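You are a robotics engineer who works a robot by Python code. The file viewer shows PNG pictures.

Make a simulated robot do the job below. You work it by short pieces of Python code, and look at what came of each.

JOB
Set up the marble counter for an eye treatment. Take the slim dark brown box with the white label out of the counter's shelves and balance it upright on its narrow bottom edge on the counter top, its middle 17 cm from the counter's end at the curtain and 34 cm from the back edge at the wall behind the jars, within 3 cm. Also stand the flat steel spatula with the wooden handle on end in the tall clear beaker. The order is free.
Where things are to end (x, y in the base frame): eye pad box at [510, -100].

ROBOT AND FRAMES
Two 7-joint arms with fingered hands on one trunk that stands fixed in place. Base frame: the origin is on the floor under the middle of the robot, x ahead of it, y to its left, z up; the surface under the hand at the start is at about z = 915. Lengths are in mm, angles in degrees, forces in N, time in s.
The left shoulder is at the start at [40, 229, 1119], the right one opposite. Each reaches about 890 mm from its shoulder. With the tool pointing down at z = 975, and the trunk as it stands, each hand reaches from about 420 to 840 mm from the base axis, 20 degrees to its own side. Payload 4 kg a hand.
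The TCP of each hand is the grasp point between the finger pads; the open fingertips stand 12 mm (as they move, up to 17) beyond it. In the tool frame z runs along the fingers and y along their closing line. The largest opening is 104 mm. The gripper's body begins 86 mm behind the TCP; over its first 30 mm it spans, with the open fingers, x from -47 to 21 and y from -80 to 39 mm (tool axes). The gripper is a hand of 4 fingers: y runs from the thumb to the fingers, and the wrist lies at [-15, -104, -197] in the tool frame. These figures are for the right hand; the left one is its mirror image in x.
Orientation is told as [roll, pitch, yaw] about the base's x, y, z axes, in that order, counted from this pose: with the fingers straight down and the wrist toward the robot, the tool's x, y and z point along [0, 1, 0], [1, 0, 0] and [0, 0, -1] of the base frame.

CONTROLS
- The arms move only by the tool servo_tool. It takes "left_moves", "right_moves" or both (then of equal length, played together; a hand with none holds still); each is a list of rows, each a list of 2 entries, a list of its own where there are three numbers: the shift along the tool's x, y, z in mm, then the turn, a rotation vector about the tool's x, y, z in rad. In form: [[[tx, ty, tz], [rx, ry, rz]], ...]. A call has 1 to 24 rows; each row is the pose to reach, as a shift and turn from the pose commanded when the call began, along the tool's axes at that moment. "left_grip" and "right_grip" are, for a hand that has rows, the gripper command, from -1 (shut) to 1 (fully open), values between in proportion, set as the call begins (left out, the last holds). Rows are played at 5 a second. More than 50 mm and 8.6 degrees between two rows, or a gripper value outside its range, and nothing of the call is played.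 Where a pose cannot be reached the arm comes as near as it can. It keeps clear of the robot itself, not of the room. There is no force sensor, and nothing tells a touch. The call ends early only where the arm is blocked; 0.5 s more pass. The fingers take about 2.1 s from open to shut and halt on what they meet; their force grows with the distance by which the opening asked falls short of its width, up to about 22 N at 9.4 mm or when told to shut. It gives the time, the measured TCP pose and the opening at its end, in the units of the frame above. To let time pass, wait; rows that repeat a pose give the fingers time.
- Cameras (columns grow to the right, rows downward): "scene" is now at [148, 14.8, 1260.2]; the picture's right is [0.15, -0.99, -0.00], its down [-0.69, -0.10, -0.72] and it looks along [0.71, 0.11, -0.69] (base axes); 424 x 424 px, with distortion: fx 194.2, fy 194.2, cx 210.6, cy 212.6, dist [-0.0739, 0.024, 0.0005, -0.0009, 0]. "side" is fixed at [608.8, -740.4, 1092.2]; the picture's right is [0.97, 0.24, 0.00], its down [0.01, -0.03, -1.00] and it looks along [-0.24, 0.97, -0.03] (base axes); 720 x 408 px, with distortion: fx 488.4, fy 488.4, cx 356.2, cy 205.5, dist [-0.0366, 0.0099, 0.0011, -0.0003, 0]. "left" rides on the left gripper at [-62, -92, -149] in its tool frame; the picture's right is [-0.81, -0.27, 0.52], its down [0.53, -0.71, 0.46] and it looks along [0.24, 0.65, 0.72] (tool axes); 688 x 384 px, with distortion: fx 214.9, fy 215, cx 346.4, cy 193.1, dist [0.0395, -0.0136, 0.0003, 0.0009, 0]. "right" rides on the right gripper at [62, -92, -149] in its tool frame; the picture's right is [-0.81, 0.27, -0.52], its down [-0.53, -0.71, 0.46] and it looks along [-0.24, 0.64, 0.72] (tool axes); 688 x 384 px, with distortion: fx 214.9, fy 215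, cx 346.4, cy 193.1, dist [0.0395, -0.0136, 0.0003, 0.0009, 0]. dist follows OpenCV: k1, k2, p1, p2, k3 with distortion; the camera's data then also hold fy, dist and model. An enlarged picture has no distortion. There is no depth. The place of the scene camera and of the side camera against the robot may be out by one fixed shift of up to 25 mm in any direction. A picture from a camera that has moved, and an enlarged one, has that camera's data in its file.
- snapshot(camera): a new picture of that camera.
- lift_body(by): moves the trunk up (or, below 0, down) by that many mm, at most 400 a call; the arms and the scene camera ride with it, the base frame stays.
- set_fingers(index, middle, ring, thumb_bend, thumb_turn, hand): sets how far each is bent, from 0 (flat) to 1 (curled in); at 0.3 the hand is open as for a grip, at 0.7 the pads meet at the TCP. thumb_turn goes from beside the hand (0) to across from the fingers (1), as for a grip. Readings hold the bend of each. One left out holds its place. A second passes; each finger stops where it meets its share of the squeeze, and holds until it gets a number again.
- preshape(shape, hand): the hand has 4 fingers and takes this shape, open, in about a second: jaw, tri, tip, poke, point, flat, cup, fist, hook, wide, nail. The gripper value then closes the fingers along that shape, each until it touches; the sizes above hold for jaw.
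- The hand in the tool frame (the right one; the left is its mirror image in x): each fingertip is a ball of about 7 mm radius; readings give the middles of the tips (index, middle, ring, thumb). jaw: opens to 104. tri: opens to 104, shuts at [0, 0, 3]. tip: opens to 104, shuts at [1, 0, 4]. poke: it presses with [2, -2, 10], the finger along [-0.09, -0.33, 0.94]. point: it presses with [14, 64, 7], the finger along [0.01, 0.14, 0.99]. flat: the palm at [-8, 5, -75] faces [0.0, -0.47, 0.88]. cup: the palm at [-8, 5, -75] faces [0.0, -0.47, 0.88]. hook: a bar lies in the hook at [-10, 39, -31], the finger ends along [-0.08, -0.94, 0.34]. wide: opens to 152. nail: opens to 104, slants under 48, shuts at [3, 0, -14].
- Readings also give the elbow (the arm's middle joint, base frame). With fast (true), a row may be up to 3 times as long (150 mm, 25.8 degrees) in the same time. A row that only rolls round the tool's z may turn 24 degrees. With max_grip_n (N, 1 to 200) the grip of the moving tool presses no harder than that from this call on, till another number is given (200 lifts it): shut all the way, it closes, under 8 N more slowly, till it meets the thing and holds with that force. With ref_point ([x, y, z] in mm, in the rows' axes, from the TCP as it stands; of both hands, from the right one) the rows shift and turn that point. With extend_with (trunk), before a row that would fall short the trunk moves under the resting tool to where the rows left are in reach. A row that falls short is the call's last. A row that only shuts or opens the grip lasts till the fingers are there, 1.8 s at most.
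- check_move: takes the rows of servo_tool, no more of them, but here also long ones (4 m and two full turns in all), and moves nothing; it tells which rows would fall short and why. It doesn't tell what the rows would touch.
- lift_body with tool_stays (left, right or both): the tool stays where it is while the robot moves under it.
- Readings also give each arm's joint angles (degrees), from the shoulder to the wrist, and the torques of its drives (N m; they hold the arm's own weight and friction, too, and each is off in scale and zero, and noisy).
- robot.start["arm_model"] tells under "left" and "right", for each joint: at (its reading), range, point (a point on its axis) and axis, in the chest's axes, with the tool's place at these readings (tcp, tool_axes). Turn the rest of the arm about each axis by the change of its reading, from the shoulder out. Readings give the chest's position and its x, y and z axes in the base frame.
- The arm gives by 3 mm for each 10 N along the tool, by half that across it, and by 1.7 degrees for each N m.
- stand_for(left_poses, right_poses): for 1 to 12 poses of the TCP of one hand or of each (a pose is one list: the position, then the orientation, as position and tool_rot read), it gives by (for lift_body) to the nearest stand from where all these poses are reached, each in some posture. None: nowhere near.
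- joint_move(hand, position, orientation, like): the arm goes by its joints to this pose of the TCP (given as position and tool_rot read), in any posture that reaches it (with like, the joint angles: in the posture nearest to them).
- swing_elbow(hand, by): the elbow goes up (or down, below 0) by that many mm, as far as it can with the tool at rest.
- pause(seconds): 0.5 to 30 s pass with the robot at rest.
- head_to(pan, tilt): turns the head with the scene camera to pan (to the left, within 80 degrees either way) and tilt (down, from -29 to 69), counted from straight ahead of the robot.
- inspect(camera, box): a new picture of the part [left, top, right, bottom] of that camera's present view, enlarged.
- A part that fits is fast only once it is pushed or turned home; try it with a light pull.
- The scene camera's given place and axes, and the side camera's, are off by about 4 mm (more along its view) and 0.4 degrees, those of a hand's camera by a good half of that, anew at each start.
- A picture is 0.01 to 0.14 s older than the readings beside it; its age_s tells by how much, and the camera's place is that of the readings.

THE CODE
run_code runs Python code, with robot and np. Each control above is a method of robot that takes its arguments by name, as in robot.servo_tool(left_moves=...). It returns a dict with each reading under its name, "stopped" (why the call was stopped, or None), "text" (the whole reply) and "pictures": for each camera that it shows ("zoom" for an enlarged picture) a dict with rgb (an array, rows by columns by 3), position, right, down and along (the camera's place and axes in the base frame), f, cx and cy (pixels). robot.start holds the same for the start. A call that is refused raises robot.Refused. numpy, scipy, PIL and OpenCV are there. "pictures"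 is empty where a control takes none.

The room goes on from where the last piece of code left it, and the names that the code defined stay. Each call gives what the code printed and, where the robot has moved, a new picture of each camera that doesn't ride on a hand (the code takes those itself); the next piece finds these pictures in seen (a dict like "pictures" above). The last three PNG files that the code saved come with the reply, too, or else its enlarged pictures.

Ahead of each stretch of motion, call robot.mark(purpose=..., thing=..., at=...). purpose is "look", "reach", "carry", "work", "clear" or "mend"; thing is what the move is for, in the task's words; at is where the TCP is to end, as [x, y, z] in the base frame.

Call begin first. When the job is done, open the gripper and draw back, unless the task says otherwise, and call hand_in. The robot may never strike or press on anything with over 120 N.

Request:
begin()

```text
The code runs in /workdir/runs/start0.
t: 0.0
left_position: [489.6, 311.7, 1294.0]
left_tool_rot: [0.1, 0.1, 0.1]
left_width: 103.5
left_shape: jaw
left_bend: [0.3, 0.3, 0.3, 0.3, 0.97]
left_fingertips: [[-6.5, 58.5, 3.2], [11.4, 59.7, 4.2], [28.2, 60.3, -0.6], [0.3, -59.0, 1.9]]
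left_joint angles: [115.0, 49.0, -53.8, 90.5, 80.9, -116.5, 36.8]
left_joint torques: [12.8, -3.75, 5.05, -0.09, -0.51, 0.73, 0.02]
left_elbow: [253.8, 472.6, 1239.7]
right_position: [645.2, -102.5, 1251.1]
right_tool_rot: [-0.1, 0.0, -0.1]
right_width: 103.8
right_shape: jaw
right_bend: [0.3, 0.3, 0.3, 0.3, 0.97]
right_fingertips: [[6.1, 58.6, 2.8], [-10.9, 58.7, 3.8], [-27.0, 59.2, -0.3], [0.0, -59.9, 1.8]]
right_joint angles: [115.8, 17.3, -71.4, 62.0, -107.4, 97.6, -138.3]
right_joint torques: [19.11, -2.89, 5.64, 1.06, -0.48, -0.34, 0.08]
right_elbow: [338.9, -300.3, 1276.0]
trunk travel left (down, up): [-325.0, 182.0]
chest position: [14.4, 0.3, 1118.1]
chest axes: [[0.9999, -0.0002, -0.0137], [0.0002, 1.0, 0.0], [0.0137, 0.0, 0.9999]]
head pan, tilt: [8.4, 43.2]
at 0 s; pictures: scene, side
```

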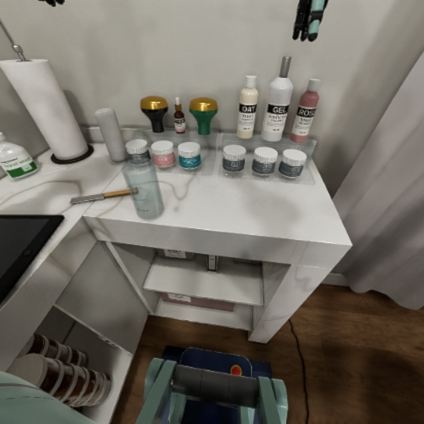

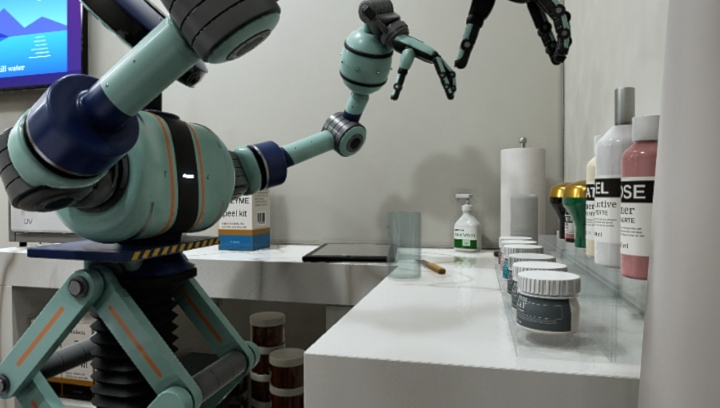

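```python
import numpy as np, cv2
from PIL import Image
print(robot.start.keys())
print(robot.start['arm_model'])
for k,p in robot.start['pictures'].items():
    print(k,{a:b for a,b in p.items() if a!='rgb'})
def save(p,name):
    Image.fromarray(np.asarray(p['rgb']).astype(np.uint8)).save(name)
a=robot.inspect(camera='scene',box=[130,230,290,350]); print(a['text']); 
b=robot.inspect(camera='scene',box=[60,140,190,240])
c=robot.inspect(camera='side',box=[360,190,480,300])
Z={'shelf':a['pictures']['zoom'],'spat':b['pictures']['zoom'],'side':c['pictures']['zoom']}
for k,p in Z.items():
    save(p,k+'.png'); print(k,p['rgb'].shape,{a:b for a,b in p.items() if a!='rgb'})
```

```text
dict_keys(['stopped', 'text', 't', 'left_position', 'left_tool_rot', 'left_width', 'left_shape', 'left_bend', 'left_fingertips', 'left_joint angles', 'left_joint torques', 'left_elbow', 'right_position', 'right_tool_rot', 'right_width', 'right_shape', 'right_bend', 'right_fingertips', 'right_joint angles', 'right_joint torques', 'right_elbow', 'trunk travel left (down, up)', 'chest position', 'chest axes', 'head pan, tilt', 'pictures', 'arm_model'])
{'left': {'at': [115.04, 48.96, -53.77, 90.54, 80.89, -116.46, 36.81], 'range': [[-66.0, 170.0], [-23.0, 147.0], [-147.0, 147.0], [2.0, 144.0], [-164.0, 164.0], [-115.0, 115.0], [-172.0, 172.0]], 'point': [[24.7, 157.9, 0.7], [24.7, 228.9, 0.7], [85.8, 306.8, 30.3], [237.1, 472.6, 123.5], [283.9, 441.2, 212.6], [345.0, 326.1, 383.0], [379.2, 326.2, 340.0]], 'axis': [[0.0, -1.0, 0.0], [-0.4356, 0.0, 0.9001], [-0.591, -0.7543, -0.286], [0.7527, -0.3881, -0.5319], [-0.2846, 0.5367, -0.7943], [-0.467, -0.8013, -0.374], [-0.6227, -0.0023, 0.7824]], 'slides': [False, False, False, False, False, False, False], 'tcp': [454.6, 311.6, 188.6], 'tool_axes': [[-0.0022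, 1.0, 0.0011], [0.9996, 0.0022, 0.0264], [0.0264, 0.0012, -0.9996]]}, 'right': {'at': [115.83, 17.29, -71.4, 62.05, -107.36, 97.64, -138.29], 'range': [[-66.0, 170.0], [-23.0, 147.0], [-147.0, 147.0], [2.0, 144.0], [-164.0, 164.0], [-115.0, 115.0], [-172.0, 172.0]], 'point': [[24.7, -157.9, 0.7], [24.7, -228.9, 0.7], [112.9, -259.7, 44.9], [322.1, -303.8, 160.6], [393.6, -258.1, 223.1], [500.1, -116.5, 344.1], [534.4, -116.6, 301.1]], 'axis': [[0.0, -1.0, 0.0], [0.4479, 0.0, -0.8941], [0.8536, -0.2973, 0.4277], [-0.5093, -0.3046, 0.8049], [0.4964, 0.66, 0.5639], [-0.519, 0.7464, -0.4167], [0.6237, -0.0027, -0.7817]], 'slides': [False, False, False, False, False, False, False], 'tcp': [610.0, -102.1, 149.8], 'tool_axes': [[0.0015, 1.0, -0.0023], [0.9996, -0.0015, 0.0277], [0.0277, -0.0023, -0.9996]]}}
scene {'position': array([ 148. ,   14.8, 1260.2]), 'right': array([ 0.1453, -0.9894, -0.002 ]), 'down': array([-0.6878, -0.0996, -0.7191]), 'along': array([ 0.7112,  0.1058, -0.6949]), 'f': 194.2, 'cx': 210.6, 'cy': 212.6, 'fy': 194.2, 'dist': array([-0.0739,  0.024 ,  0.0005, -0.0009,  0.    ]), 'model': 'radial', 'age_s': 0.04}
right {'position': array([ 553.9,  -39.7, 1401.2]), 'right': array([ 0.2742, -0.8096,  0.5189]), 'down': array([-0.7148, -0.5326, -0.4532]), 'along': array([ 0.6433, -0.2467, -0.7248]), 'f': 214.9, 'cx': 346.4, 'cy': 193.1, 'fy': 215.0, 'dist': array([ 0.0395, -0.0136,  0.0003,  0.0009,  0.    ]), 'model': 'radial', 'age_s': 0.02}
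left {'position': array([ 397.7,  249.4, 1443.9]), 'right': array([-0.2749, -0.8097, -0.5184]), 'down': array([-0.715 ,  0.5326, -0.4527]), 'along': array([ 0.6427,  0.2461, -0.7255]), 'f': 214.9, 'cx': 346.4, 'cy': 193.1, 'fy': 215.0, 'dist': array([ 0.0395, -0.0136,  0.0003,  0.0009,  0.    ]), 'model': 'radial', 'age_s': 0.047}
side {'position': array([ 608.8, -740.4, 1092.2]), 'right': array([0.9716, 0.2366, 0.    ]), 'down': array([ 0.0062, -0.0254, -0.9997]), 'along': array([-0.2365,  0.9713, -0.0261]), 'f': 488.4, 'cx': 356.2, 'cy': 205.5, 'fy': 488.4, 'dist': array([-0.0366,  0.0099,  0.0011, -0.0003,  0.    ]), 'model': 'radial', 'age_s': 0.049}
2.54 times; it has an f, cx and cy of its own
shelf (424, 424, 3) {'position': array([ 148. ,   14.8, 1260.2]), 'right': array([ 0.1453, -0.9894, -0.002 ]), 'down': array([-0.6878, -0.0996, -0.7191]), 'along': array([ 0.7112,  0.1058, -0.6949]), 'f': 493.7, 'cx': 213.0, 'cy': 7.7, 'age_s': 0.04}
spat (424, 424, 3) {'position': array([ 148. ,   14.8, 1260.2]), 'right': array([ 0.1453, -0.9894, -0.002 ]), 'down': array([-0.6878, -0.0996, -0.7191]), 'along': array([ 0.7112,  0.1058, -0.6949]), 'f': 602.8, 'cx': 487.9, 'cy': 285.8, 'age_s': 0.04}
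side (411, 720, 3) {'position': array([ 608.8, -740.4, 1092.2]), 'right': array([0.9716, 0.2366, 0.    ]), 'down': array([ 0.0062, -0.0254, -0.9997]), 'along': array([-0.2365,  0.9713, -0.0261]), 'f': 1820.6, 'cx': 121.4, 'cy': 58.0, 'age_s': 0.049}
at 0 s; pictures: shelf.png, spat.png, side.png
```

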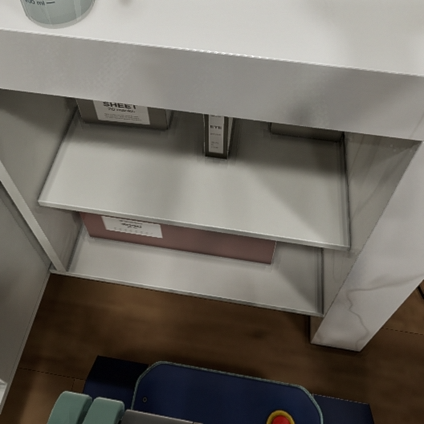

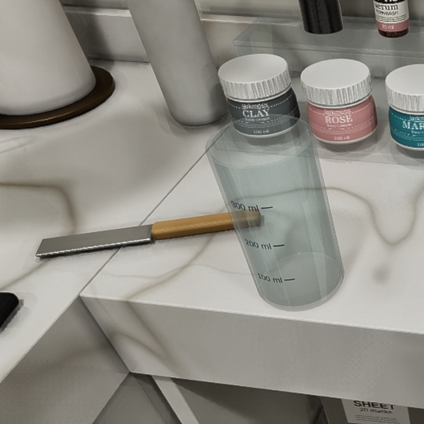

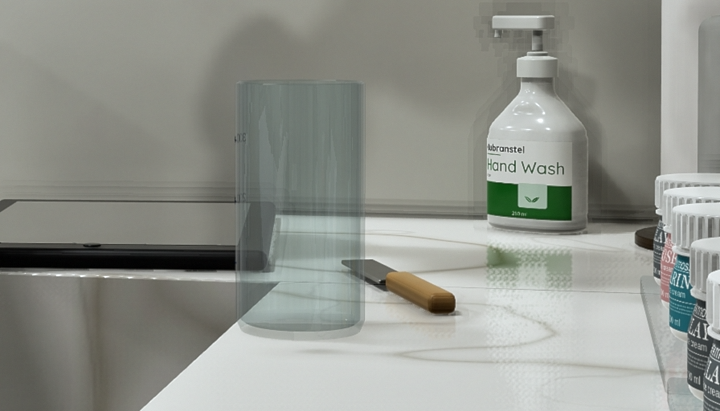

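```python
from scipy.spatial.transform import Rotation as Rot
def ray(p,u,v):
    K=np.array([[p['f'],0,p['cx']],[0,p.get('fy',p['f']),p['cy']],[0,0,1.]])
    d=p.get('dist',None)
    if d is None: d=np.zeros(5)
    x=cv2.undistortPointsIter(np.array([[[u,v]]],float),K,np.array(d,float),None,None,(3,100,1e-9))[0,0]
    r=np.array(p['right'])*x[0]+np.array(p['down'])*x[1]+np.array(p['along'])
    return np.array(p['position'],float), r/np.linalg.norm(r)
def onz(p,u,v,z):
    o,r=ray(p,u,v); return o+r*(z-o[2])/r[2]
def onx(p,u,v,x):
    o,r=ray(p,u,v); return o+r*(x-o[0])/r[0]
def ony(p,u,v,y):
    o,r=ray(p,u,v); return o+r*(y-o[1])/r[1]
def tri(*obs):
    A=np.zeros((3,3));b=np.zeros(3);L=[]
    for p,u,v in obs:
        o,r=ray(p,u,v);M=np.eye(3)-np.outer(r,r);A+=M;b+=M@o;L.append((o,M))
    X=np.linalg.solve(A,b)
    return X,[round(float(np.linalg.norm(M@(X-o))),1) for o,M in L]
def proj(p,X):
    X=np.atleast_2d(np.array(X,float))-np.array(p['position'])
    c=np.stack([X@np.array(p['right']),X@np.array(p['down']),X@np.array(p['along'])],1)
    K=np.array([[p['f'],0,p['cx']],[0,p.get('fy',p['f']),p['cy']],[0,0,1.]])
    d=p.get('dist',None)
    if d is None: d=np.zeros(5)
    return cv2.projectPoints(c,np.zeros(3),np.zeros(3),K,np.array(d,float))[0][:,0]
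np.set_printoptions(precision=1,suppress=True)
S0=robot.start['pictures']
save(S0['left'],'l.png');save(S0['right'],'r.png')
a=robot.inspect(camera='scene',box=[180,235,250,305]);Z['box']=a['pictures']['zoom'];save(Z['box'],'box.png')
```

```text
at 0 s; pictures: l.png, r.png, box.png
```

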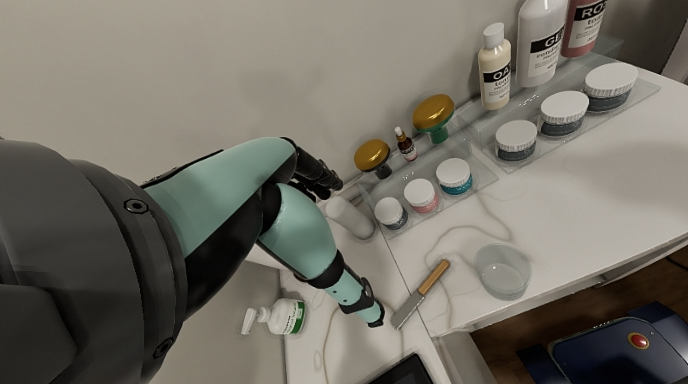

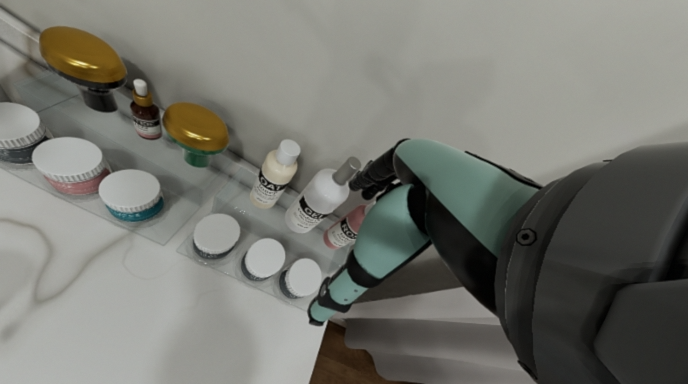

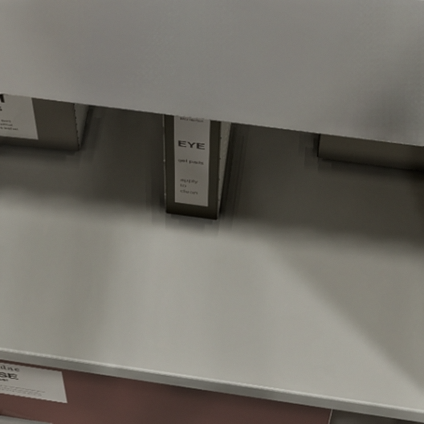

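```python
sc=S0['scene'];sd=S0['side'];lc=S0['left'];rc=S0['right']
def zoom(cam,box,name):
    a=robot.inspect(camera=cam,box=box);p=a['pictures']['zoom'];save(p,name+'.png');Z[name]=p;return p
for n,(u,v) in dict(fr=(351,245),fl=(84,216),br=(313,160)).items():
    print(n,onz(sc,u,v,915))
print('side corner',onz(sd,305,352,915), tri((sc,351,245),(sd,305,352)))
zoom('scene',[270,140,380,290],'a');zoom('side',[280,300,420,408],'b');zoom('left',[370,230,550,350],'c')
```

```text
fr [ 443.  -260.5  915. ]
fl [442.1 389.4 915. ]
br [ 830.8 -265.   915. ]
side corner [ 426.2 -231.2  915. ] (array([ 435.1, -254. ,  923.3]), [0.8, 0.8])
at 0 s; pictures: a.png, b.png, c.png
```

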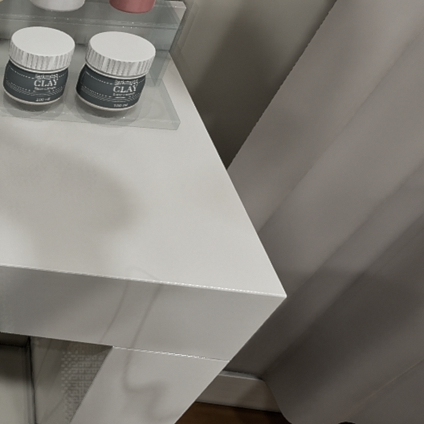

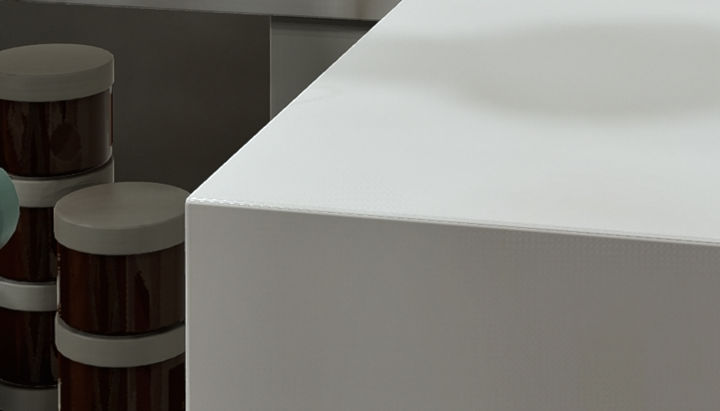

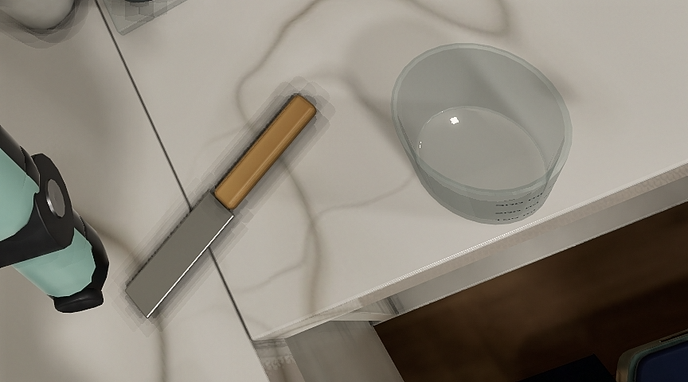

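```python
zoom('left',[360,110,530,250],'lj');zoom('right',[0,60,260,270],'rj');zoom('scene',[115,85,225,195],'sj')
```

```text
at 0 s; pictures: lj.png, rj.png, sj.png
```

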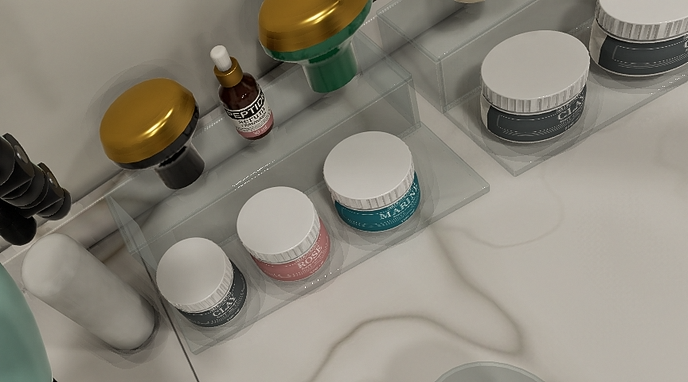

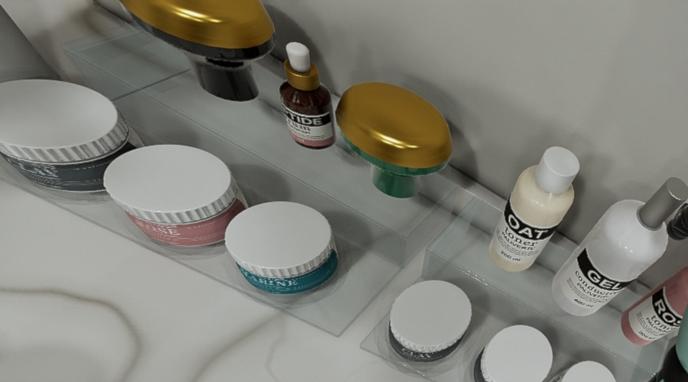

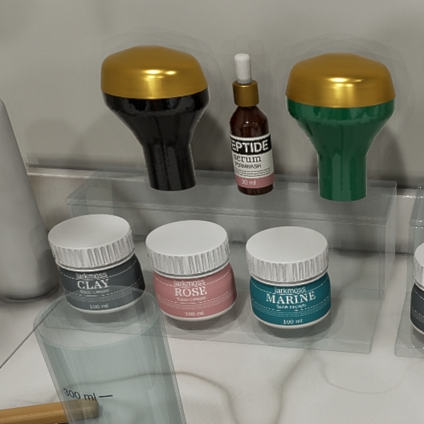

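```python
F={'clay':((194,272),(52,112),(90,234)),'rose':((277,220),(167,177),(187,238)),'marine':((368,165),(278,234),(287,245)),'drop':((218,50),(296,47),(242,56))}
P={}
for k,(l,r,s) in F.items():
    X,e=tri((Z['lj'],*l),(Z['rj'],*r));P[k]=X
    o,d=ray(Z['sj'],*s); off=(X-o)-d*((X-o)@d)
    print(k,X,e,'scene off',off, tri((Z['lj'],*l),(Z['rj'],*r),(Z['sj'],*s)))
print(tri((Z['lj'],535,64),(Z['rj'],431,313)))
print('tray corner',tri((Z['lj'],489,188),(Z['rj'],338,334)),tri((Z['lj'],515,172),(Z['rj'],361,345)))
# spatula
for n,l,s,d in [('handle end',(307,100),(260,214),(443,297)),('blade tip a',(126,289),(41,239),(341,260)),('blade tip b',(149,317),(36,254),(341,264))]:
    print(n,tri((Z['c'],*l),(Z['spat'],*s)),tri((Z['c'],*l),(Z['side'],*d)))
print('inner corner',tri((Z['c'],252,340),(Z['spat'],80,295)),onz(Z['c'],252,340,915))
print('right edge',onz(rc,328,322,915),onz(rc,309,383,915))
print('front edge',onz(Z['c'],687,139,915),onz(Z['c'],350,303,915))
zoom('right',[280,270,420,384],'a');zoom('left',[560,10,688,210],'b')
```

```text
clay [687.6 320.3 983.1] [3.8, 3.8] scene off [ -1.  -10.4 -14.5] (array([681.9, 319.2, 996. ]), [5.8, 8.1, 8.9])
rose [683.2 234.1 989.9] [1.9, 1.9] scene off [ -1.5  -9.6 -11.6] (array([ 678.6,  234.8, 1000.7]), [3.7, 6.7, 7.4])
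marine [683.5 149.5 989.5] [1.6, 1.6] scene off [ -2.4 -10.6 -11. ] (array([ 678.9,  151.7, 1000.6]), [3.5, 6.7, 7.2])
drop [ 781.1  199.4 1100.3] [0.7, 0.7] scene off [  0.4 -10.4 -11.9] (array([ 774.2,  200.9, 1109.3]), [2.9, 7.1, 8.1])
(array([682.9,  11.4, 990.7]), [1.2, 1.2])
tray corner (array([647.1,  75.6, 919.5]), [2.0, 2.0]) (array([647.2,  53. , 920.7]), [1.5, 1.5])
handle end (array([528.8, 267.1, 947. ]), [1.1, 1.1]) (array([539.2, 267.4, 933.5]), [5.9, 5.9])
blade tip a (array([473.5, 430.3, 945.8]), [2.6, 2.6]) (array([473.3, 432.5, 931.9]), [4.2, 4.2])
blade tip b (array([454.8, 421.6, 946.4]), [1.8, 1.8]) (array([464.1, 427.7, 928. ]), [5.8, 5.8])
inner corner (array([425.1, 368.8, 937. ]), [1.2, 1.2]) [427.3 373.1 915. ]
right edge [ 646.2 -270.9  915. ] [ 545.5 -269.   915. ]
front edge [436.2 109.2 915. ] [425.8 309.  915. ]
at 0 s; pictures: a.png, b.png
```

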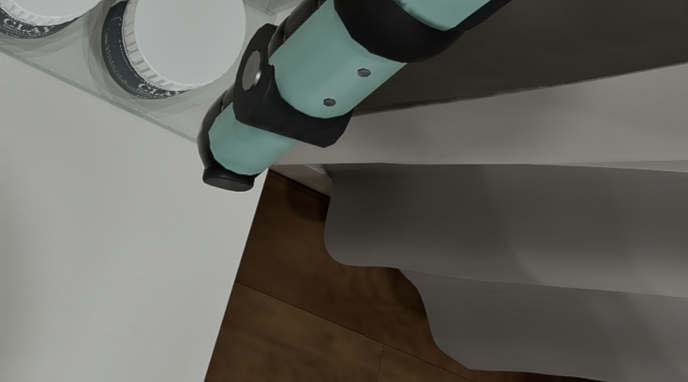

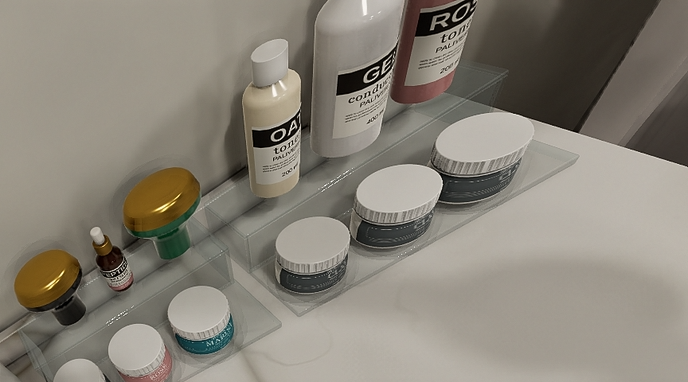

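```python
Z['lr']=Z['b']
zoom('scene',[270,140,380,290],'scorner');zoom('side',[280,300,420,408],'dcorner')
zoom('scene',[210,50,330,190],'sr');zoom('side',[480,70,680,380],'dr');zoom('right',[170,130,370,320],'rr')
```

```text
at 0 s; pictures: sr.png, dr.png, rr.png
```

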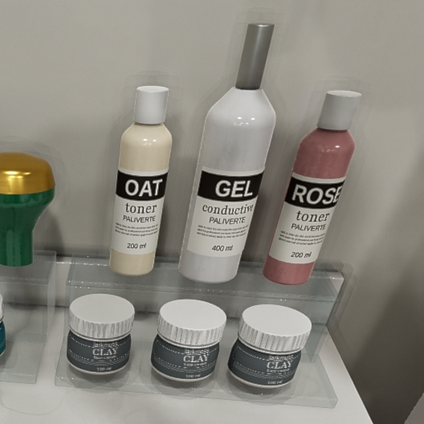

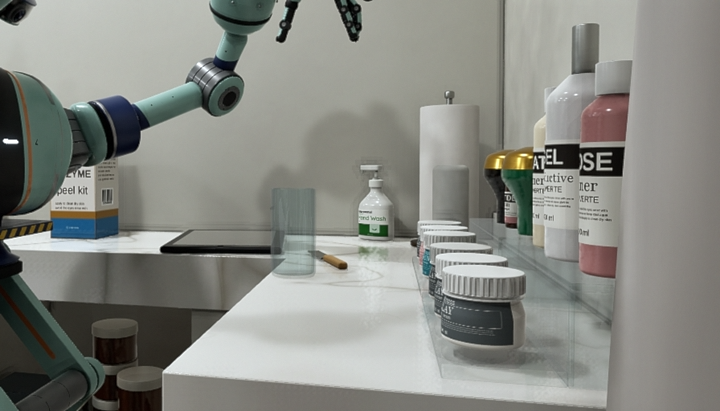

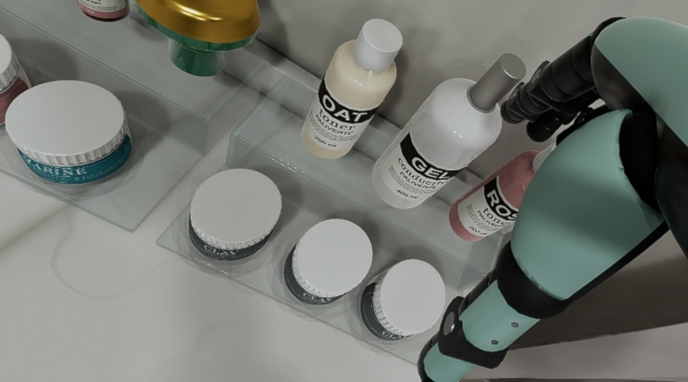

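```python
from scipy.optimize import least_squares
Z['sj0']=Z['sj']
OBS={
'clay':[('l','lj',194,272),('r','rj',52,112),('s','sj',90,234)],
'rose':[('l','lj',277,220),('r','rj',167,177),('s','sj',187,238)],
'marine':[('l','lj',368,165),('r','rj',278,234),('s','sj',287,245)],
'drop':[('l','lj',218,50),('r','rj',296,47),('s','sj',242,56)],
'c1':[('l','lr',312,239),('r','rr',235,204),('s','sr',102,308)],
'c2':[('l','lr',398,187),('r','rr',334,256),('s','sr',192,314)],
'c3':[('l','lr',484,137),('r','rr',413,297),('s','sr',276,320),('d','dr',483,271)],
'oat':[('l','lr',269,50),('r','rr',382,36),('s','sr',152,89)],
'gel':[('r','rr',513,66),('s','sr',261,24),('d','dr',585,25)],
'rosetop':[('s','sr',344,94),('d','dr',615,62)],
'tray1':[('l','lr',282,324),('r','rr',133,231),('s','sr',36,383)],
'tray2':[('l','lr',298,312),('r','rr',157,241),('s','sr',55,380)],
'tray3':[('l','lr',578,155),('s','sr',337,401),('d','dr',441,373)],
'corner':[('s','scorner',286,296),('d','dcorner',187,200)],
'inner':[('l','c',252,340),('s','spat',80,295)],
'tipa':[('l','c',126,289),('s','spat',41,239),('d','side',341,260)],
'tipb':[('l','c',149,317),('s','spat',36,254)],
}
def adj(p,c):
    q=dict(p);R=Rot.from_rotvec(np.radians(c[3:6])).as_matrix()
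    q['position']=np.array(p['position'])+c[:3]
    for k in ('right','down','along'): q[k]=R@np.array(p[k])
    return q
cams='lrsd';names=list(OBS)
X0=np.array([tri(*[(Z[z],u,v) for c,z,u,v in OBS[n]])[0] for n in names])
sig={'l':[2.3]*3+[.25]*3,'r':[2.3]*3+[.25]*3,'s':[15]*3+[.4]*3,'d':[15]*3+[.4]*3}
def res(x):
    C={c:x[6*i:6*i+6] for i,c in enumerate(cams)};X=x[24:].reshape(-1,3);r=[]
    for n,Xi in zip(names,X):
        for c,z,u,v in OBS[n]:
            r+=list((proj(adj(Z[z],C[c]),Xi)[0]-[u,v])/1.2)
        if n in('corner','inner'): r.append((Xi[2]-915)/2)
    for c in cams: r+=list(C[c]/sig[c])
    return np.array(r)
s=least_squares(res,np.r_[np.zeros(24),X0.ravel()],loss='soft_l1')
C={c:s.x[6*i:6*i+6] for i,c in enumerate(cams)}
np.set_printoptions(precision=2,suppress=True)
print(C,s.cost)
for n,Xi in zip(names,s.x[24:].reshape(-1,3)): print(n,Xi,[np.round(proj(adj(Z[z],C[c]),Xi)[0]-[u,v],1).tolist() for c,z,u,v in OBS[n]])
```

```text
{'l': array([ 0.68,  0.49, -0.42,  0.17, -0.03, -0.  ]), 'r': array([-0.23, -0.24,  0.4 , -0.06,  0.03,  0.6 ]), 's': array([-5.79, -9.75, -6.85, -0.17,  0.2 ,  0.01]), 'd': array([-21.84,  -2.3 , -13.49,   0.29,  -0.24,  -1.54])} 20.58654435535288
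clay [685.49 321.53 985.66] [[-2.4, -1.6], [-0.7, 0.7], [1.1, 0.6]]
rose [681.36 235.37 990.63] [[0.1, 0.1], [0.4, 0.3], [-0.8, -0.3]]
marine [682.41 150.87 989.68] [[0.1, -0.2], [0.2, 0.2], [-0.5, 0.0]]
drop [ 778.49  201.03 1101.57] [[0.4, 0.4], [0.3, -0.3], [-0.1, -0.1]]
c1 [683.16  13.5  990.76] [[-0.3, 0.2], [0.5, 0.8], [-0.6, -0.4]]
c2 [683.7  -78.85 990.15] [[-0.0, 0.0], [-0.3, -0.2], [0.4, 0.0]]
c3 [ 684.31 -161.94  989.14] [[-0.7, -1.4], [-0.4, -0.2], [0.6, 0.4], [-0.7, 0.2]]
oat [ 779.09  -13.59 1162.03] [[0.1, -0.0], [-0.2, -0.3], [0.3, 0.2]]
gel [ 780.68  -98.72 1209.54] [[0.4, -0.2], [-0.1, -0.1], [-0.3, 0.6]]
rosetop [ 777.44 -183.85 1162.5 ] [[0.0, -0.1], [-0.0, 0.1]]
tray1 [646.56  75.72 917.26] [[-0.1, 0.6], [-0.0, -0.0], [0.5, -0.3]]
tray2 [647.08  54.87 922.46] [[0.4, 0.7], [-0.2, -0.8], [0.7, -0.0]]
tray3 [ 646.17 -235.51  922.46] [[0.5, 1.0], [0.1, 2.5], [4.1, -1.4]]
corner [ 430.79 -267.33  915.88] [[-0.4, -1.7], [-0.4, 0.2]]
inner [428.54 374.83 914.47] [[0.5, -0.8], [-1.4, 0.2]]
tipa [479.4  439.47 922.39] [[-0.2, 1.2], [1.0, 0.1], [0.5, -0.3]]
tipb [459.88 430.21 923.44] [[0.1, -0.2], [-0.2, 0.1]]
at 0 s; pictures: none, as the robot has not moved
```

```python
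OBS['tray3']=OBS['tray3'][:2]
s=least_squares(res,np.r_[np.zeros(24),X0.ravel()],loss='soft_l1')
C={c:s.x[6*i:6*i+6] for i,c in enumerate(cams)};print(C,s.cost)
for n,Xi in zip(names,s.x[24:].reshape(-1,3)): print(n,Xi,[np.round(proj(adj(Z[z],C[c]),Xi)[0]-[u,v],1).tolist() for c,z,u,v in OBS[n]])
np.set_printoptions(precision=1,suppress=True)
sh=adj(Z['shelf'],C['s'])
print('apron bottom',onx(sh,424,139,430),onx(sh,0,88,430))
print('leg foot',onz(sh,310,344,0),onz(sh,360,351,0))
for x in (430,450,470,490):
    print(x,'shelf front',onx(sh,38,201,x),onx(sh,349,247,x),'low',onx(sh,65,270,x),onx(sh,322,313,x))
zoom('scene',[90,200,360,380],'a');zoom('side',[0,230,330,408],'b');zoom('left',[430,230,688,384],'l2')
```

```text
{'l': array([ 0.64,  0.48, -0.47,  0.14, -0.06,  0.02]), 'r': array([-0.19, -0.21,  0.42, -0.06,  0.02,  0.54]), 's': array([-5.91, -9.37, -7.03, -0.17,  0.18, -0.05]), 'd': array([-24.14,  -3.27, -13.84,   0.31,  -0.11,  -1.68])} 14.626124903921777
clay [686.04 321.56 985.49] [[-2.6, -1.7], [-0.7, 0.7], [1.1, 0.6]]
rose [681.75 235.3  990.52] [[0.1, 0.0], [0.3, 0.4], [-0.7, -0.3]]
marine [682.74 150.77 989.6 ] [[0.0, -0.2], [0.2, 0.3], [-0.5, -0.0]]
drop [ 778.98  200.94 1101.46] [[0.4, 0.3], [0.2, -0.3], [-0.2, -0.1]]
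c1 [683.39  13.38 990.71] [[-0.2, 0.4], [0.6, 0.7], [-0.6, -0.5]]
c2 [683.89 -79.   990.1 ] [[0.1, 0.3], [-0.2, -0.3], [0.4, -0.1]]
c3 [ 684.03 -161.95  988.97] [[-0.3, -0.7], [-0.7, 0.0], [0.4, 0.6], [0.1, -0.2]]
oat [ 779.42  -13.79 1161.98] [[0.2, 0.1], [-0.1, -0.4], [0.3, 0.2]]
gel [ 780.69  -98.96 1209.5 ] [[0.4, -0.1], [-0.2, -0.0], [-0.2, 0.3]]
rosetop [ 777.15 -184.08 1162.37] [[-0.0, 0.1], [0.0, -0.1]]
tray1 [646.8   75.63 917.2 ] [[-0.1, 0.7], [0.0, -0.0], [0.5, -0.3]]
tray2 [647.31  54.78 922.39] [[0.4, 0.8], [-0.2, -0.8], [0.7, -0.1]]
tray3 [ 647.11 -234.93  924.59] [[0.0, -0.1], [-0.1, 0.1]]
corner [ 429.07 -266.88  915.79] [[-0.2, -0.3], [-0.1, 0.1]]
inner [428.69 374.57 914.58] [[0.4, -0.8], [-1.2, 0.2]]
tipa [479.56 439.12 922.69] [[-0.2, 1.1], [1.0, -0.1], [0.3, -0.2]]
tipb [459.98 429.88 923.66] [[0.1, -0.2], [-0.2, 0.1]]
apron bottom [ 430.  -164.6  817.9] [430.  282.1 814.5]
leg foot [ 424.6 -164.     0. ] [ 427.3 -269.1    0. ]
430 shelf front [430.  313.1 526.5] [ 430.  -146.5  527.2] low [430.  338.5 214.9] [ 430.  -157.7  207.9]
450 shelf front [450.  334.5 476.1] [ 450.  -157.   476.8] low [450.  361.6 142.8] [ 450.  -169.   135.3]
470 shelf front [470.  355.8 425.6] [ 470.  -167.6  426.3] low [470.  384.8  70.7] [ 470.  -180.4   62.7]
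490 shelf front [490.  377.2 375.1] [ 490.  -178.1  375.9] low [490.  407.9  -1.4] [ 490.  -191.7  -10. ]
at 0 s; pictures: a.png, b.png, l2.png
```

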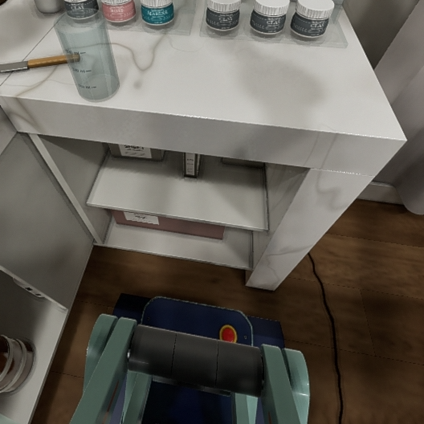

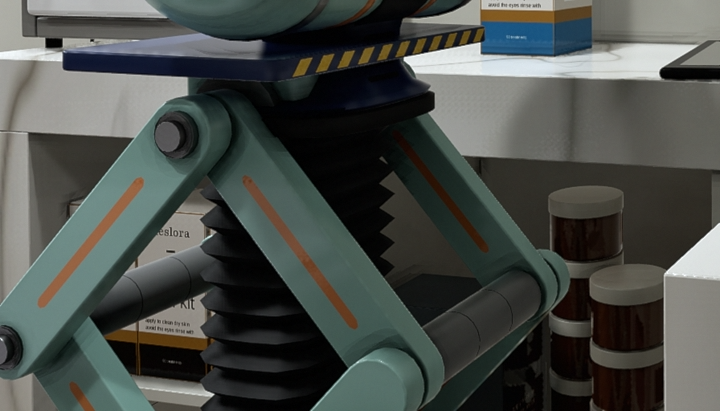

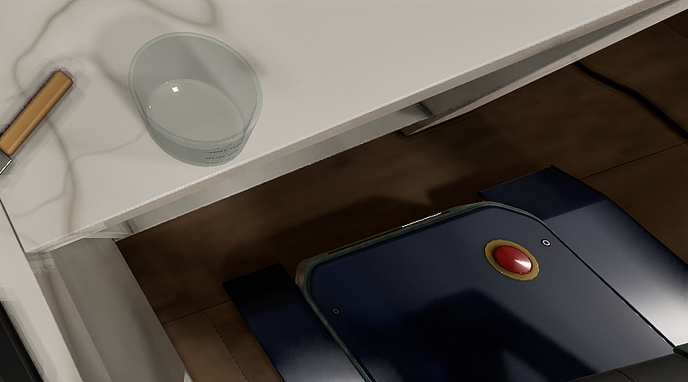

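```python
zoom('left',[385,245,465,335],'lsp');zoom('left',[455,232,555,308],'lbk');zoom('side',[320,0,480,130],'dh')
bx=adj(Z['box'],C['s'])
for z in (430,450,470): print(z,onz(bx,166,213,z),onz(bx,217,218,z),onz(bx,80,149,z),onz(bx,318,157,z))
```

```text
430 [591.9  85.5 430. ] [593.4  45.4 430. ] [638.5 164.3 430. ] [659.3 -29.4 430. ]
450 [581.   83.5 450. ] [582.5  44.4 450. ] [626.4 160.4 450. ] [646.7 -28.6 450. ]
470 [570.   81.6 470. ] [571.5  43.4 470. ] [614.3 156.6 470. ] [634.1 -27.7 470. ]
at 0 s; pictures: lsp.png, lbk.png, dh.png
```

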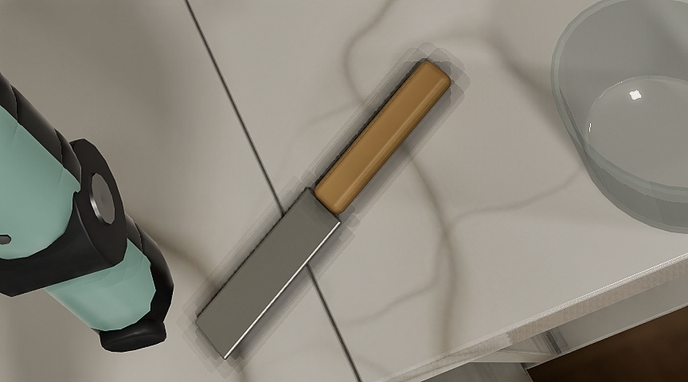

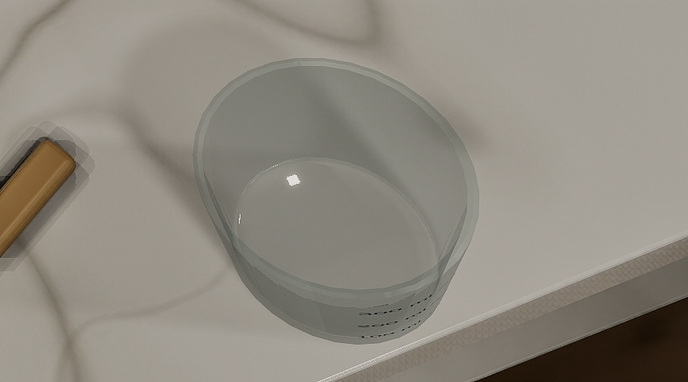

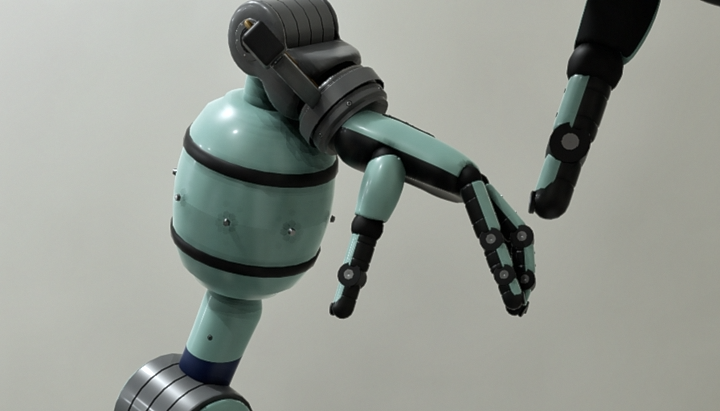

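```python
dh=adj(Z['dh'],C['d'])
print(proj(dh,[[489.6,311.7,1294],[397.7,249.4,1443.9],[430.6,312,1292],[549,323,1290],[489.6-104,311.7+15,1294+197]]))
print(proj(Z['dh'],[[489.6,311.7,1294],[397.7,249.4,1443.9],[430.6,312,1292],[549,323,1290]]))
lb=adj(Z['lbk'],C['l']);ls=adj(Z['lsp'],C['l']);sp=adj(Z['spat'],C['s']);sdz=adj(Z['side'],C['d'])
rimL=[(193,152),(205,108),(245,72),(300,58),(360,67),(420,98),(465,148),(479,202),(466,252),(425,287),(365,300),(300,288),(240,252),(203,200)]
rimS=[(206,150),(235,124),(275,116),(308,130)]
def circ(pts):
    pts=np.array(pts)[:,:2];A=np.c_[2*pts,np.ones(len(pts))];s=np.linalg.lstsq(A,(pts**2).sum(1),rcond=None)[0]
    r=np.sqrt(s[2]+s[0]**2+s[1]**2);return s[:2],r,np.std(np.linalg.norm(pts-s[:2],axis=1))
for z in (1030,1040,1050,1060):
    c,r,e=circ([onz(lb,u,v,z) for u,v in rimL]);print(z,c,round(r,1),round(e,2),[round(np.linalg.norm(onz(sp,u,v,z)[:2]-c),1) for u,v in rimS], proj(sdz,[[c[0]-r,c[1],z],[c[0]+r,c[1],z],[c[0],c[1],915]]).tolist())
print('base scene',circ([onz(sp,u,v,915) for u,v in [(262,297),(280,309),(305,310),(330,299),(343,279)]]))
print('base left',circ([onz(lb,u,v,915) for u,v in [(245,285),(280,320),(320,339),(360,344),(400,333)]]))
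for n,u,v,z in [('end far',427,58,925),('end near',452,80,925),('neck far',314,190,925),('neck near',338,214,925),('tip far',196,320,923),('tip near',226,358,923),('b0',308,187,923),('b1',341,221,923)]:
    print(n,onz(ls,u,v,z))
zoom('side',[412,245,458,282],'dsp');zoom('scene',[65,178,145,215],'ssp')
```

```text
[[406.8 301.7]
 [259.6  59.4]
 [321.8 308. ]
 [495.  307.4]
 [263.1  32.6]]
[[415.8 313.1]
 [266.   72.8]
 [330.8 320. ]
 [504.6 318.1]]
1030 [468.8 202.1] 35.4 0.22 [np.float64(48.5), np.float64(60.6), np.float64(60.3), np.float64(42.7)] [[213.92223950890894, 111.49946578592119], [348.982149285851, 113.35988243715875], [279.831292184368, 332.05082920909734]]
1040 [467.1 203.3] 34.5 0.22 [np.float64(37.0), np.float64(41.8), np.float64(42.5), np.float64(33.8)] [[212.75686932893996, 92.39149812251625], [344.3300289594994, 93.91371361131002], [276.8633990084959, 331.55575186429525]]
1050 [465.4 204.4] 33.7 0.21 [np.float64(32.1), np.float64(23.5), np.float64(26.1), np.float64(32.8)] [[211.59415450639545, 73.32706897157773], [339.69216545075585, 74.52713922030085], [273.90472261531596, 331.06221198059126]]
1060 [463.7 205.6] 32.8 0.21 [np.float64(36.5), np.float64(8.8), np.float64(16.5), np.float64(40.3)] [[210.43408597606856, 54.306029695248796], [335.0684933230184, 55.19988573495217], [270.95522013735524, 330.57020240721744]]
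base scene (array([468.9, 204.9]), np.float64(32.73697854335757), np.float64(0.22723462003757705))
base left (array([465.1, 205.9]), np.float64(31.858531198330766), np.float64(0.01877102002964637))
end far [542.9 271.2 925. ]
end near [528.5 266.5 925. ]
neck far [510.5 353.5 925. ]
neck near [496.2 347.9 925. ]
tip far [480.2 438.6 923. ]
tip near [460.1 430.8 923. ]
b0 [513.4 356.1 923. ]
b1 [493.2 348.5 923. ]
at 0 s; pictures: dsp.png, ssp.png
```

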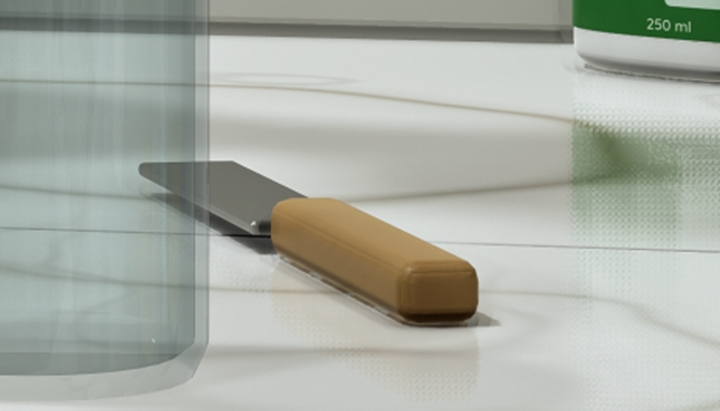

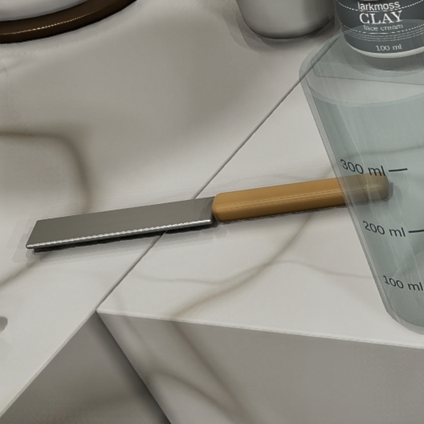

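```python
OBS['tipa']=[('l','lsp',196,320),('s','ssp',38,221),('d','dsp',233,162)]
OBS['tipb']=[('l','lsp',226,358),('s','ssp',26,247),('d','dsp',139,165)]
KNOWN=[('d','dh',(430.6,312,1292),341,309)]
def fit():
    global C,PT,names
    names=list(OBS)
    X0=np.array([tri(*[(Z[z],u,v) for c,z,u,v in OBS[n]])[0] for n in names])
    def r2(x):
        r=list(res(x));Cc={c:x[6*i:6*i+6] for i,c in enumerate(cams)}
        for c,z,X,u,v in KNOWN: r+=list((proj(adj(Z[z],Cc[c]),X)[0]-[u,v])/2)
        return np.array(r)
    s=least_squares(r2,np.r_[np.zeros(24),X0.ravel()],loss='soft_l1')
    C={c:s.x[6*i:6*i+6] for i,c in enumerate(cams)};PT=dict(zip(names,s.x[24:].reshape(-1,3)))
    print({k:np.round(v,2).tolist() for k,v in C.items()},s.cost)
fit()
for n in ('corner','inner','tipa','tipb','tray1','tray2'): print(n,PT[n],[np.round(proj(adj(Z[z],C[c]),PT[n])[0]-[u,v],1).tolist() for c,z,u,v in OBS[n]])
sdz=adj(Z['side'],C['d']);print(proj(sdz,[[466-34,204,1046],[500,204,1046]]))

R0=np.array([[0,1,0],[1,0,0],[0,0,-1.]]).T
def RM(rpy): return Rot.from_euler('xyz',rpy,degrees=True).as_matrix()@R0
def RPY(R): return Rot.from_matrix(R@R0.T).as_euler('xyz',degrees=True)
last=robot.start
CMD={h:(np.array(last[h+'_position'],float),RM(last[h+'_tool_rot'])) for h in('left','right')}
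from scipy.interpolate import CubicSpline,PchipInterpolator
from scipy.spatial.transform import RotationSpline
def path(h,wps,v=42,w=7.5,n=None,start=None):
    pts=[start or CMD[h]]+[(np.array(p,float),R) for p,R in wps]
    d=[max(np.linalg.norm(b[0]-a[0])/v,np.degrees(Rot.from_matrix(a[1].T@b[1]).magnitude())/w,1e-3) for a,b in zip(pts,pts[1:])]
    t=np.r_[0,np.cumsum(d)]
    ps=PchipInterpolator(t,np.array([p for p,R in pts]))
    rv=[np.zeros(3)]
    rs=Rot.from_matrix(np.array([R for p,R in pts]))
    q=rs.as_quat()
    for i in range(1,len(q)):
        if q[i]@q[i-1]<0:q[i]*=-1
    qs=PchipInterpolator(t,q)
    tt=np.linspace(0,t[-1],600);PP=ps(tt);RR=Rot.from_quat(qs(tt))
    ds=np.maximum(np.linalg.norm(np.diff(PP,axis=0),axis=1)/v,np.degrees((RR[:-1].inv()*RR[1:]).magnitude())/w)
    S=np.r_[0,np.cumsum(ds)]
    N=n or int(np.ceil(S[-1]+1.5))
    k=np.arange(N)+.5;sp_=np.minimum(1,np.minimum(k,N-k)/1.5);u=np.cumsum(sp_)/sp_.sum()*S[-1]
    ti=np.interp(u,S,tt)
    return [(ps(x),Rot.from_quat(qs(x)).as_matrix()) for x in ti]
def rows(h,poses):
    p0,Ra=CMD[h]
    return [[(Ra.T@(p-p0)).tolist(),Rot.from_matrix(Ra.T@R).as_rotvec().tolist()] for p,R in poses]
def show(r,hs=('left','right')):
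    print('t',r.get('t'),'stopped',r['stopped'],'chest',r.get('chest position'))
    for h in hs:
        print(h,{k:r.get(h+'_'+k) for k in('position','tool_rot','width','fingertips','bend','joint angles','elbow','joint torques')})
def go(left=None,right=None,**kw):
    global last
    a={}
    if left: a['left_moves']=rows('left',left)
    if right: a['right_moves']=rows('right',right)
    r=robot.servo_tool(**a,**kw);last=r
    for h,ps in(('left',left),('right',right)):
        if ps:
            CMD[h]=ps[-1]
            e=np.array(r[h+'_position'])-ps[-1][0]
            print(h,'err',e,round(float(np.degrees(Rot.from_matrix(RM(r[h+'_tool_rot']).T@ps[-1][1]).magnitude())),2))
    show(r,[h for h,ps in(('left',left),('right',right)) if ps])
    if r['stopped']: print(r['text'])
    return r
def chk(h,poses):
    r=robot.check_move(**{h+'_moves':rows(h,poses)});print(r['text']);return r
def Rz(a): return Rot.from_euler('z',a,degrees=True).as_matrix()
def Ry(a): return Rot.from_euler('y',a,degrees=True).as_matrix()
def Rx(a): return Rot.from_euler('x',a,degrees=True).as_matrix()
hend=np.array([535.7,268.9]);xs=np.array([-.367,.930]);G=hend+24*xs
Rg=RM([0,0,21.5])
def Rins(yaw,th=90): return RM([0,0,yaw])@Ry(-th)
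print(Rins(0),G)
for yaw in (0,20):
  chk('left',[(np.r_[G,1000],Rg),(np.r_[G,929],Rg),(np.r_[G,1050],Rg),(np.array([490,260,1200.]),Rins(10,45)),(np.array([466,204,1235.]),Rins(yaw)),(np.array([466,204,1080.]),Rins(yaw))])
```

```text
{'l': [1.23, 0.68, -0.62, 0.16, -0.12, -0.11], 'r': [-0.15, -0.12, 0.01, -0.02, -0.01, 0.42], 's': [-5.77, -7.94, -7.1, -0.2, 0.13, -0.2], 'd': [-6.96, -6.23, -9.59, 0.06, 0.09, -0.02]} 9.244289514421885
corner [ 428.9 -266.8  915.6] [[-0.0, 0.1], [0.0, 0.0]]
inner [430.  374.8 914.7] [[0.4, -0.7], [-1.0, 0.2]]
tipa [481.7 439.3 921.8] [[0.2, 0.5], [0.1, -0.0], [0.2, -0.0]]
tipb [461.9 431.7 921.5] [[-0.5, -0.2], [0.3, 0.0], [-0.3, 0.0]]
tray1 [647.2  75.6 917.7] [[-0.1, 0.8], [0.0, -0.0], [0.5, -0.4]]
tray2 [647.6  54.8 922.9] [[0.4, 0.9], [-0.1, -0.7], [0.6, -0.1]]
[[234.1  81.8]
 [362.8  82.8]]
[[ 0.  1.  0.]
 [ 0.  0. -1.]
 [-1.  0. -0.]] [526.9 291.2]
every row is in reach
left fingertips at the last pose, as now bent (base frame): [[523.0, 201.0, 1087.0], [524.0, 200.0, 1070.0], [525.0, 204.0, 1053.0], [406.0, 202.0, 1080.0]]
left hand would fall short: row 6 (row 6: joint 7 at its end (1 is at the shoulder); short by 66.0 mm and 0.0 degrees; another posture of the arm reaches the last pose; with extend_with the robot looks for a place from which the rows are in reach)
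left fingertips at the last pose, as now bent (base frame): [[521.0, 221.0, 1087.0], [522.0, 220.0, 1070.0], [522.0, 225.0, 1053.0], [411.0, 182.0, 1080.0]]
at 0 s; pictures: scene, side
```

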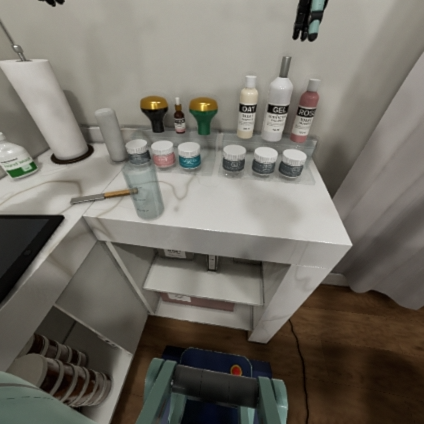

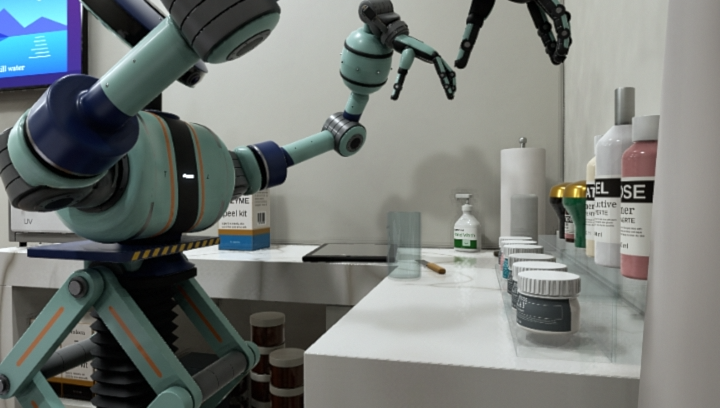

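```python
AM=robot.start['arm_model']
CH0=np.array(robot.start['chest position']);CA=np.array(robot.start['chest axes']).T
def fk(h,q,ch=None):
    m=AM[h];R=np.eye(3);t=np.zeros(3);pts=[]
    for i in range(7):
        p=np.array(m['point'][i]);a=np.array(m['axis'][i]);a=a/np.linalg.norm(a)
        pts.append(R@p+t)
        Ri=Rot.from_rotvec(a*np.radians(q[i]-m['at'][i])).as_matrix()
        t=t+R@(p-Ri@p);R=R@Ri
    c=CH0 if ch is None else np.array(ch)
    return c+CA@(R@np.array(m['tcp'])+t),CA@R@np.array(m['tool_axes']).T,np.array([c+CA@p for p in pts])
for h in('left','right'):
    p,R,pts=fk(h,AM[h]['at']);print(p,RPY(R),pts)
def ik(h,p,R,q0,ch=None,el=None,wq=.02):
    lo,hi=np.array(AM[h]['range']).T
    def f(q):
        P,Q,pts=fk(h,q,ch)
        r=np.r_[P-p,200*Rot.from_matrix(R.T@Q).as_rotvec(),wq*(q-q0)]
        if el is not None: r=np.r_[r,.3*(pts[3][2]-el)]
        return r
    s=least_squares(f,np.clip(q0,lo+.1,hi-.1),bounds=(lo,hi))
    return s.x,np.linalg.norm(s.fun[:6]),fk(h,s.x,ch)[2]
q=np.array(AM['left']['at'])
for p,R in [(np.r_[G,1150],Rg),(np.r_[G,1000],Rg),(np.r_[G,929],Rg),(np.r_[G,1050],Rg),(np.array([490,260,1200.]),Rins(10,45)),(np.array([466,204,1235.]),Rins(0)),(np.array([466,204,1080.]),Rins(0))]:
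    q,e,pts=ik('left',p,R,q);print(q,round(e,1),pts[3],pts[5])
```

```text
[ 471.6  311.8 1300.5] [ 0.1 -0.7  0.1] [[  39.1  158.2 1118.5]
 [  39.2  229.2 1118.5]
 [ 100.7  307.1 1147.2]
 [ 253.3  472.9 1238.3]
 [ 301.3  441.4 1326.8]
 [ 364.7  326.3 1496.3]
 [ 398.3  326.4 1452.9]]
[ 626.4 -101.9 1259.5] [-0.1 -0.8 -0.1] [[  39.1 -157.6 1118.5]
 [  39.1 -228.6 1118.5]
 [ 127.9 -259.4 1161.4]
 [ 338.6 -303.6 1274.3]
 [ 411.  -257.9 1335.8]
 [ 519.1 -116.3 1455.3]
 [ 552.8 -116.4 1411.8]]
[  99.4   51.2  -61.7  105.3   67.7 -110.8   63.7] 0.0 [ 270.3  480.9 1171.4] [ 424.3  266.9 1347.2]
[ 83.5  58.9 -68.  117.6  58.  -97.1  72.5] 0.0 [ 241.4  509.5 1107. ] [ 424.3  266.9 1197.2]
[ 76.2  60.4 -72.  119.3  50.8 -90.3  76.2] 0.0 [ 231.4  514.2 1081.1] [ 424.3  266.9 1126.2]
[  88.8   57.   -65.6  114.7   62.3 -101.8   69.9] 0.0 [ 250.4  502.9 1126.8] [ 424.3  266.9 1247.2]
[ 86.   71.3 -45.8 112.8  95.2 -72.8  70.2] 0.0 [ 171.7  548.4 1130.6] [ 361.1  389.6 1328.9]
[ 59.   79.9 -36.9 120.9 129.2 -25.3  60.7] 0.0 [ 118.9  565.1 1099. ] [ 361.6  401.2 1220.1]
[  9.8  70.3  -8.  123.  132.2 -22.2  34.6] 0.0 [  89.4  552.1 1005.3] [ 361.6  401.2 1065.1]
at 0 s; pictures: none, as the robot has not moved
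```

```python
_fk=fk
def fk(h,q,ch=None):
    p,R,pts=_fk(h,q,ch);return CA@p,CA@R,pts@CA.T
robot.mark(purpose='reach',thing='flat steel spatula with the wooden handle',at=[float(G[0]),float(G[1]),929.])
r=robot.preshape(shape='tri',hand='left');show(r,['left'])
ps=path('left',[(np.r_[G+[2,6],1110],Rg),(np.r_[G,985],Rg)])
print(len(ps))
r=go(left=ps,left_grip=-0.3)
l1=robot.snapshot(camera='left')['pictures']['left'];save(l1,'l.png')
zoom('side',[330,100,520,300],'d1');zoom('scene',[50,110,190,250],'s1')
```

```text
t 0.9 stopped None chest [14.4, 0.3, 1118.1]
left {'position': [490.3, 312.5, 1294.1], 'tool_rot': [0.1, 0.1, 0.1], 'width': 102.0, 'fingertips': [[-7.3, 58.1, 3.1], [9.5, 59.6, 3.8], [24.9, -7.5, -52.6], [0.3, -59.0, 1.9]], 'bend': [0.31, 0.3, 0.93, 0.3, 0.97], 'joint angles': [115.0, 49.0, -53.8, 90.7, 80.9, -116.5, 36.9], 'elbow': [253.8, 472.6, 1239.7], 'joint torques': [12.93, -4.18, 4.99, -0.54, -0.49, 0.76, 0.04]}
9
left err [0.1 2.2 1.5] 0.22
t 3.8 stopped None chest [14.7, 0.1, 1119.8]
left {'position': [527.0, 293.4, 986.5], 'tool_rot': [0.2, 0.0, 21.4], 'width': 36.8, 'fingertips': [[-9.2, 24.7, 4.1], [9.2, 24.7, 3.9], [24.8, -7.2, -54.6], [-0.2, -25.8, 3.3]], 'bend': [0.56, 0.56, 0.95, 0.56, 1.0], 'joint angles': [92.2, 62.3, -79.9, 121.4, 59.9, -92.4, 77.2], 'elbow': [226.0, 519.3, 1132.6], 'joint torques': [13.1, 0.2, 8.2, 0.3, -0.65, 0.3, 0.05]}
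at 4 s; pictures: scene, side, l.png, d1.png, s1.png
```

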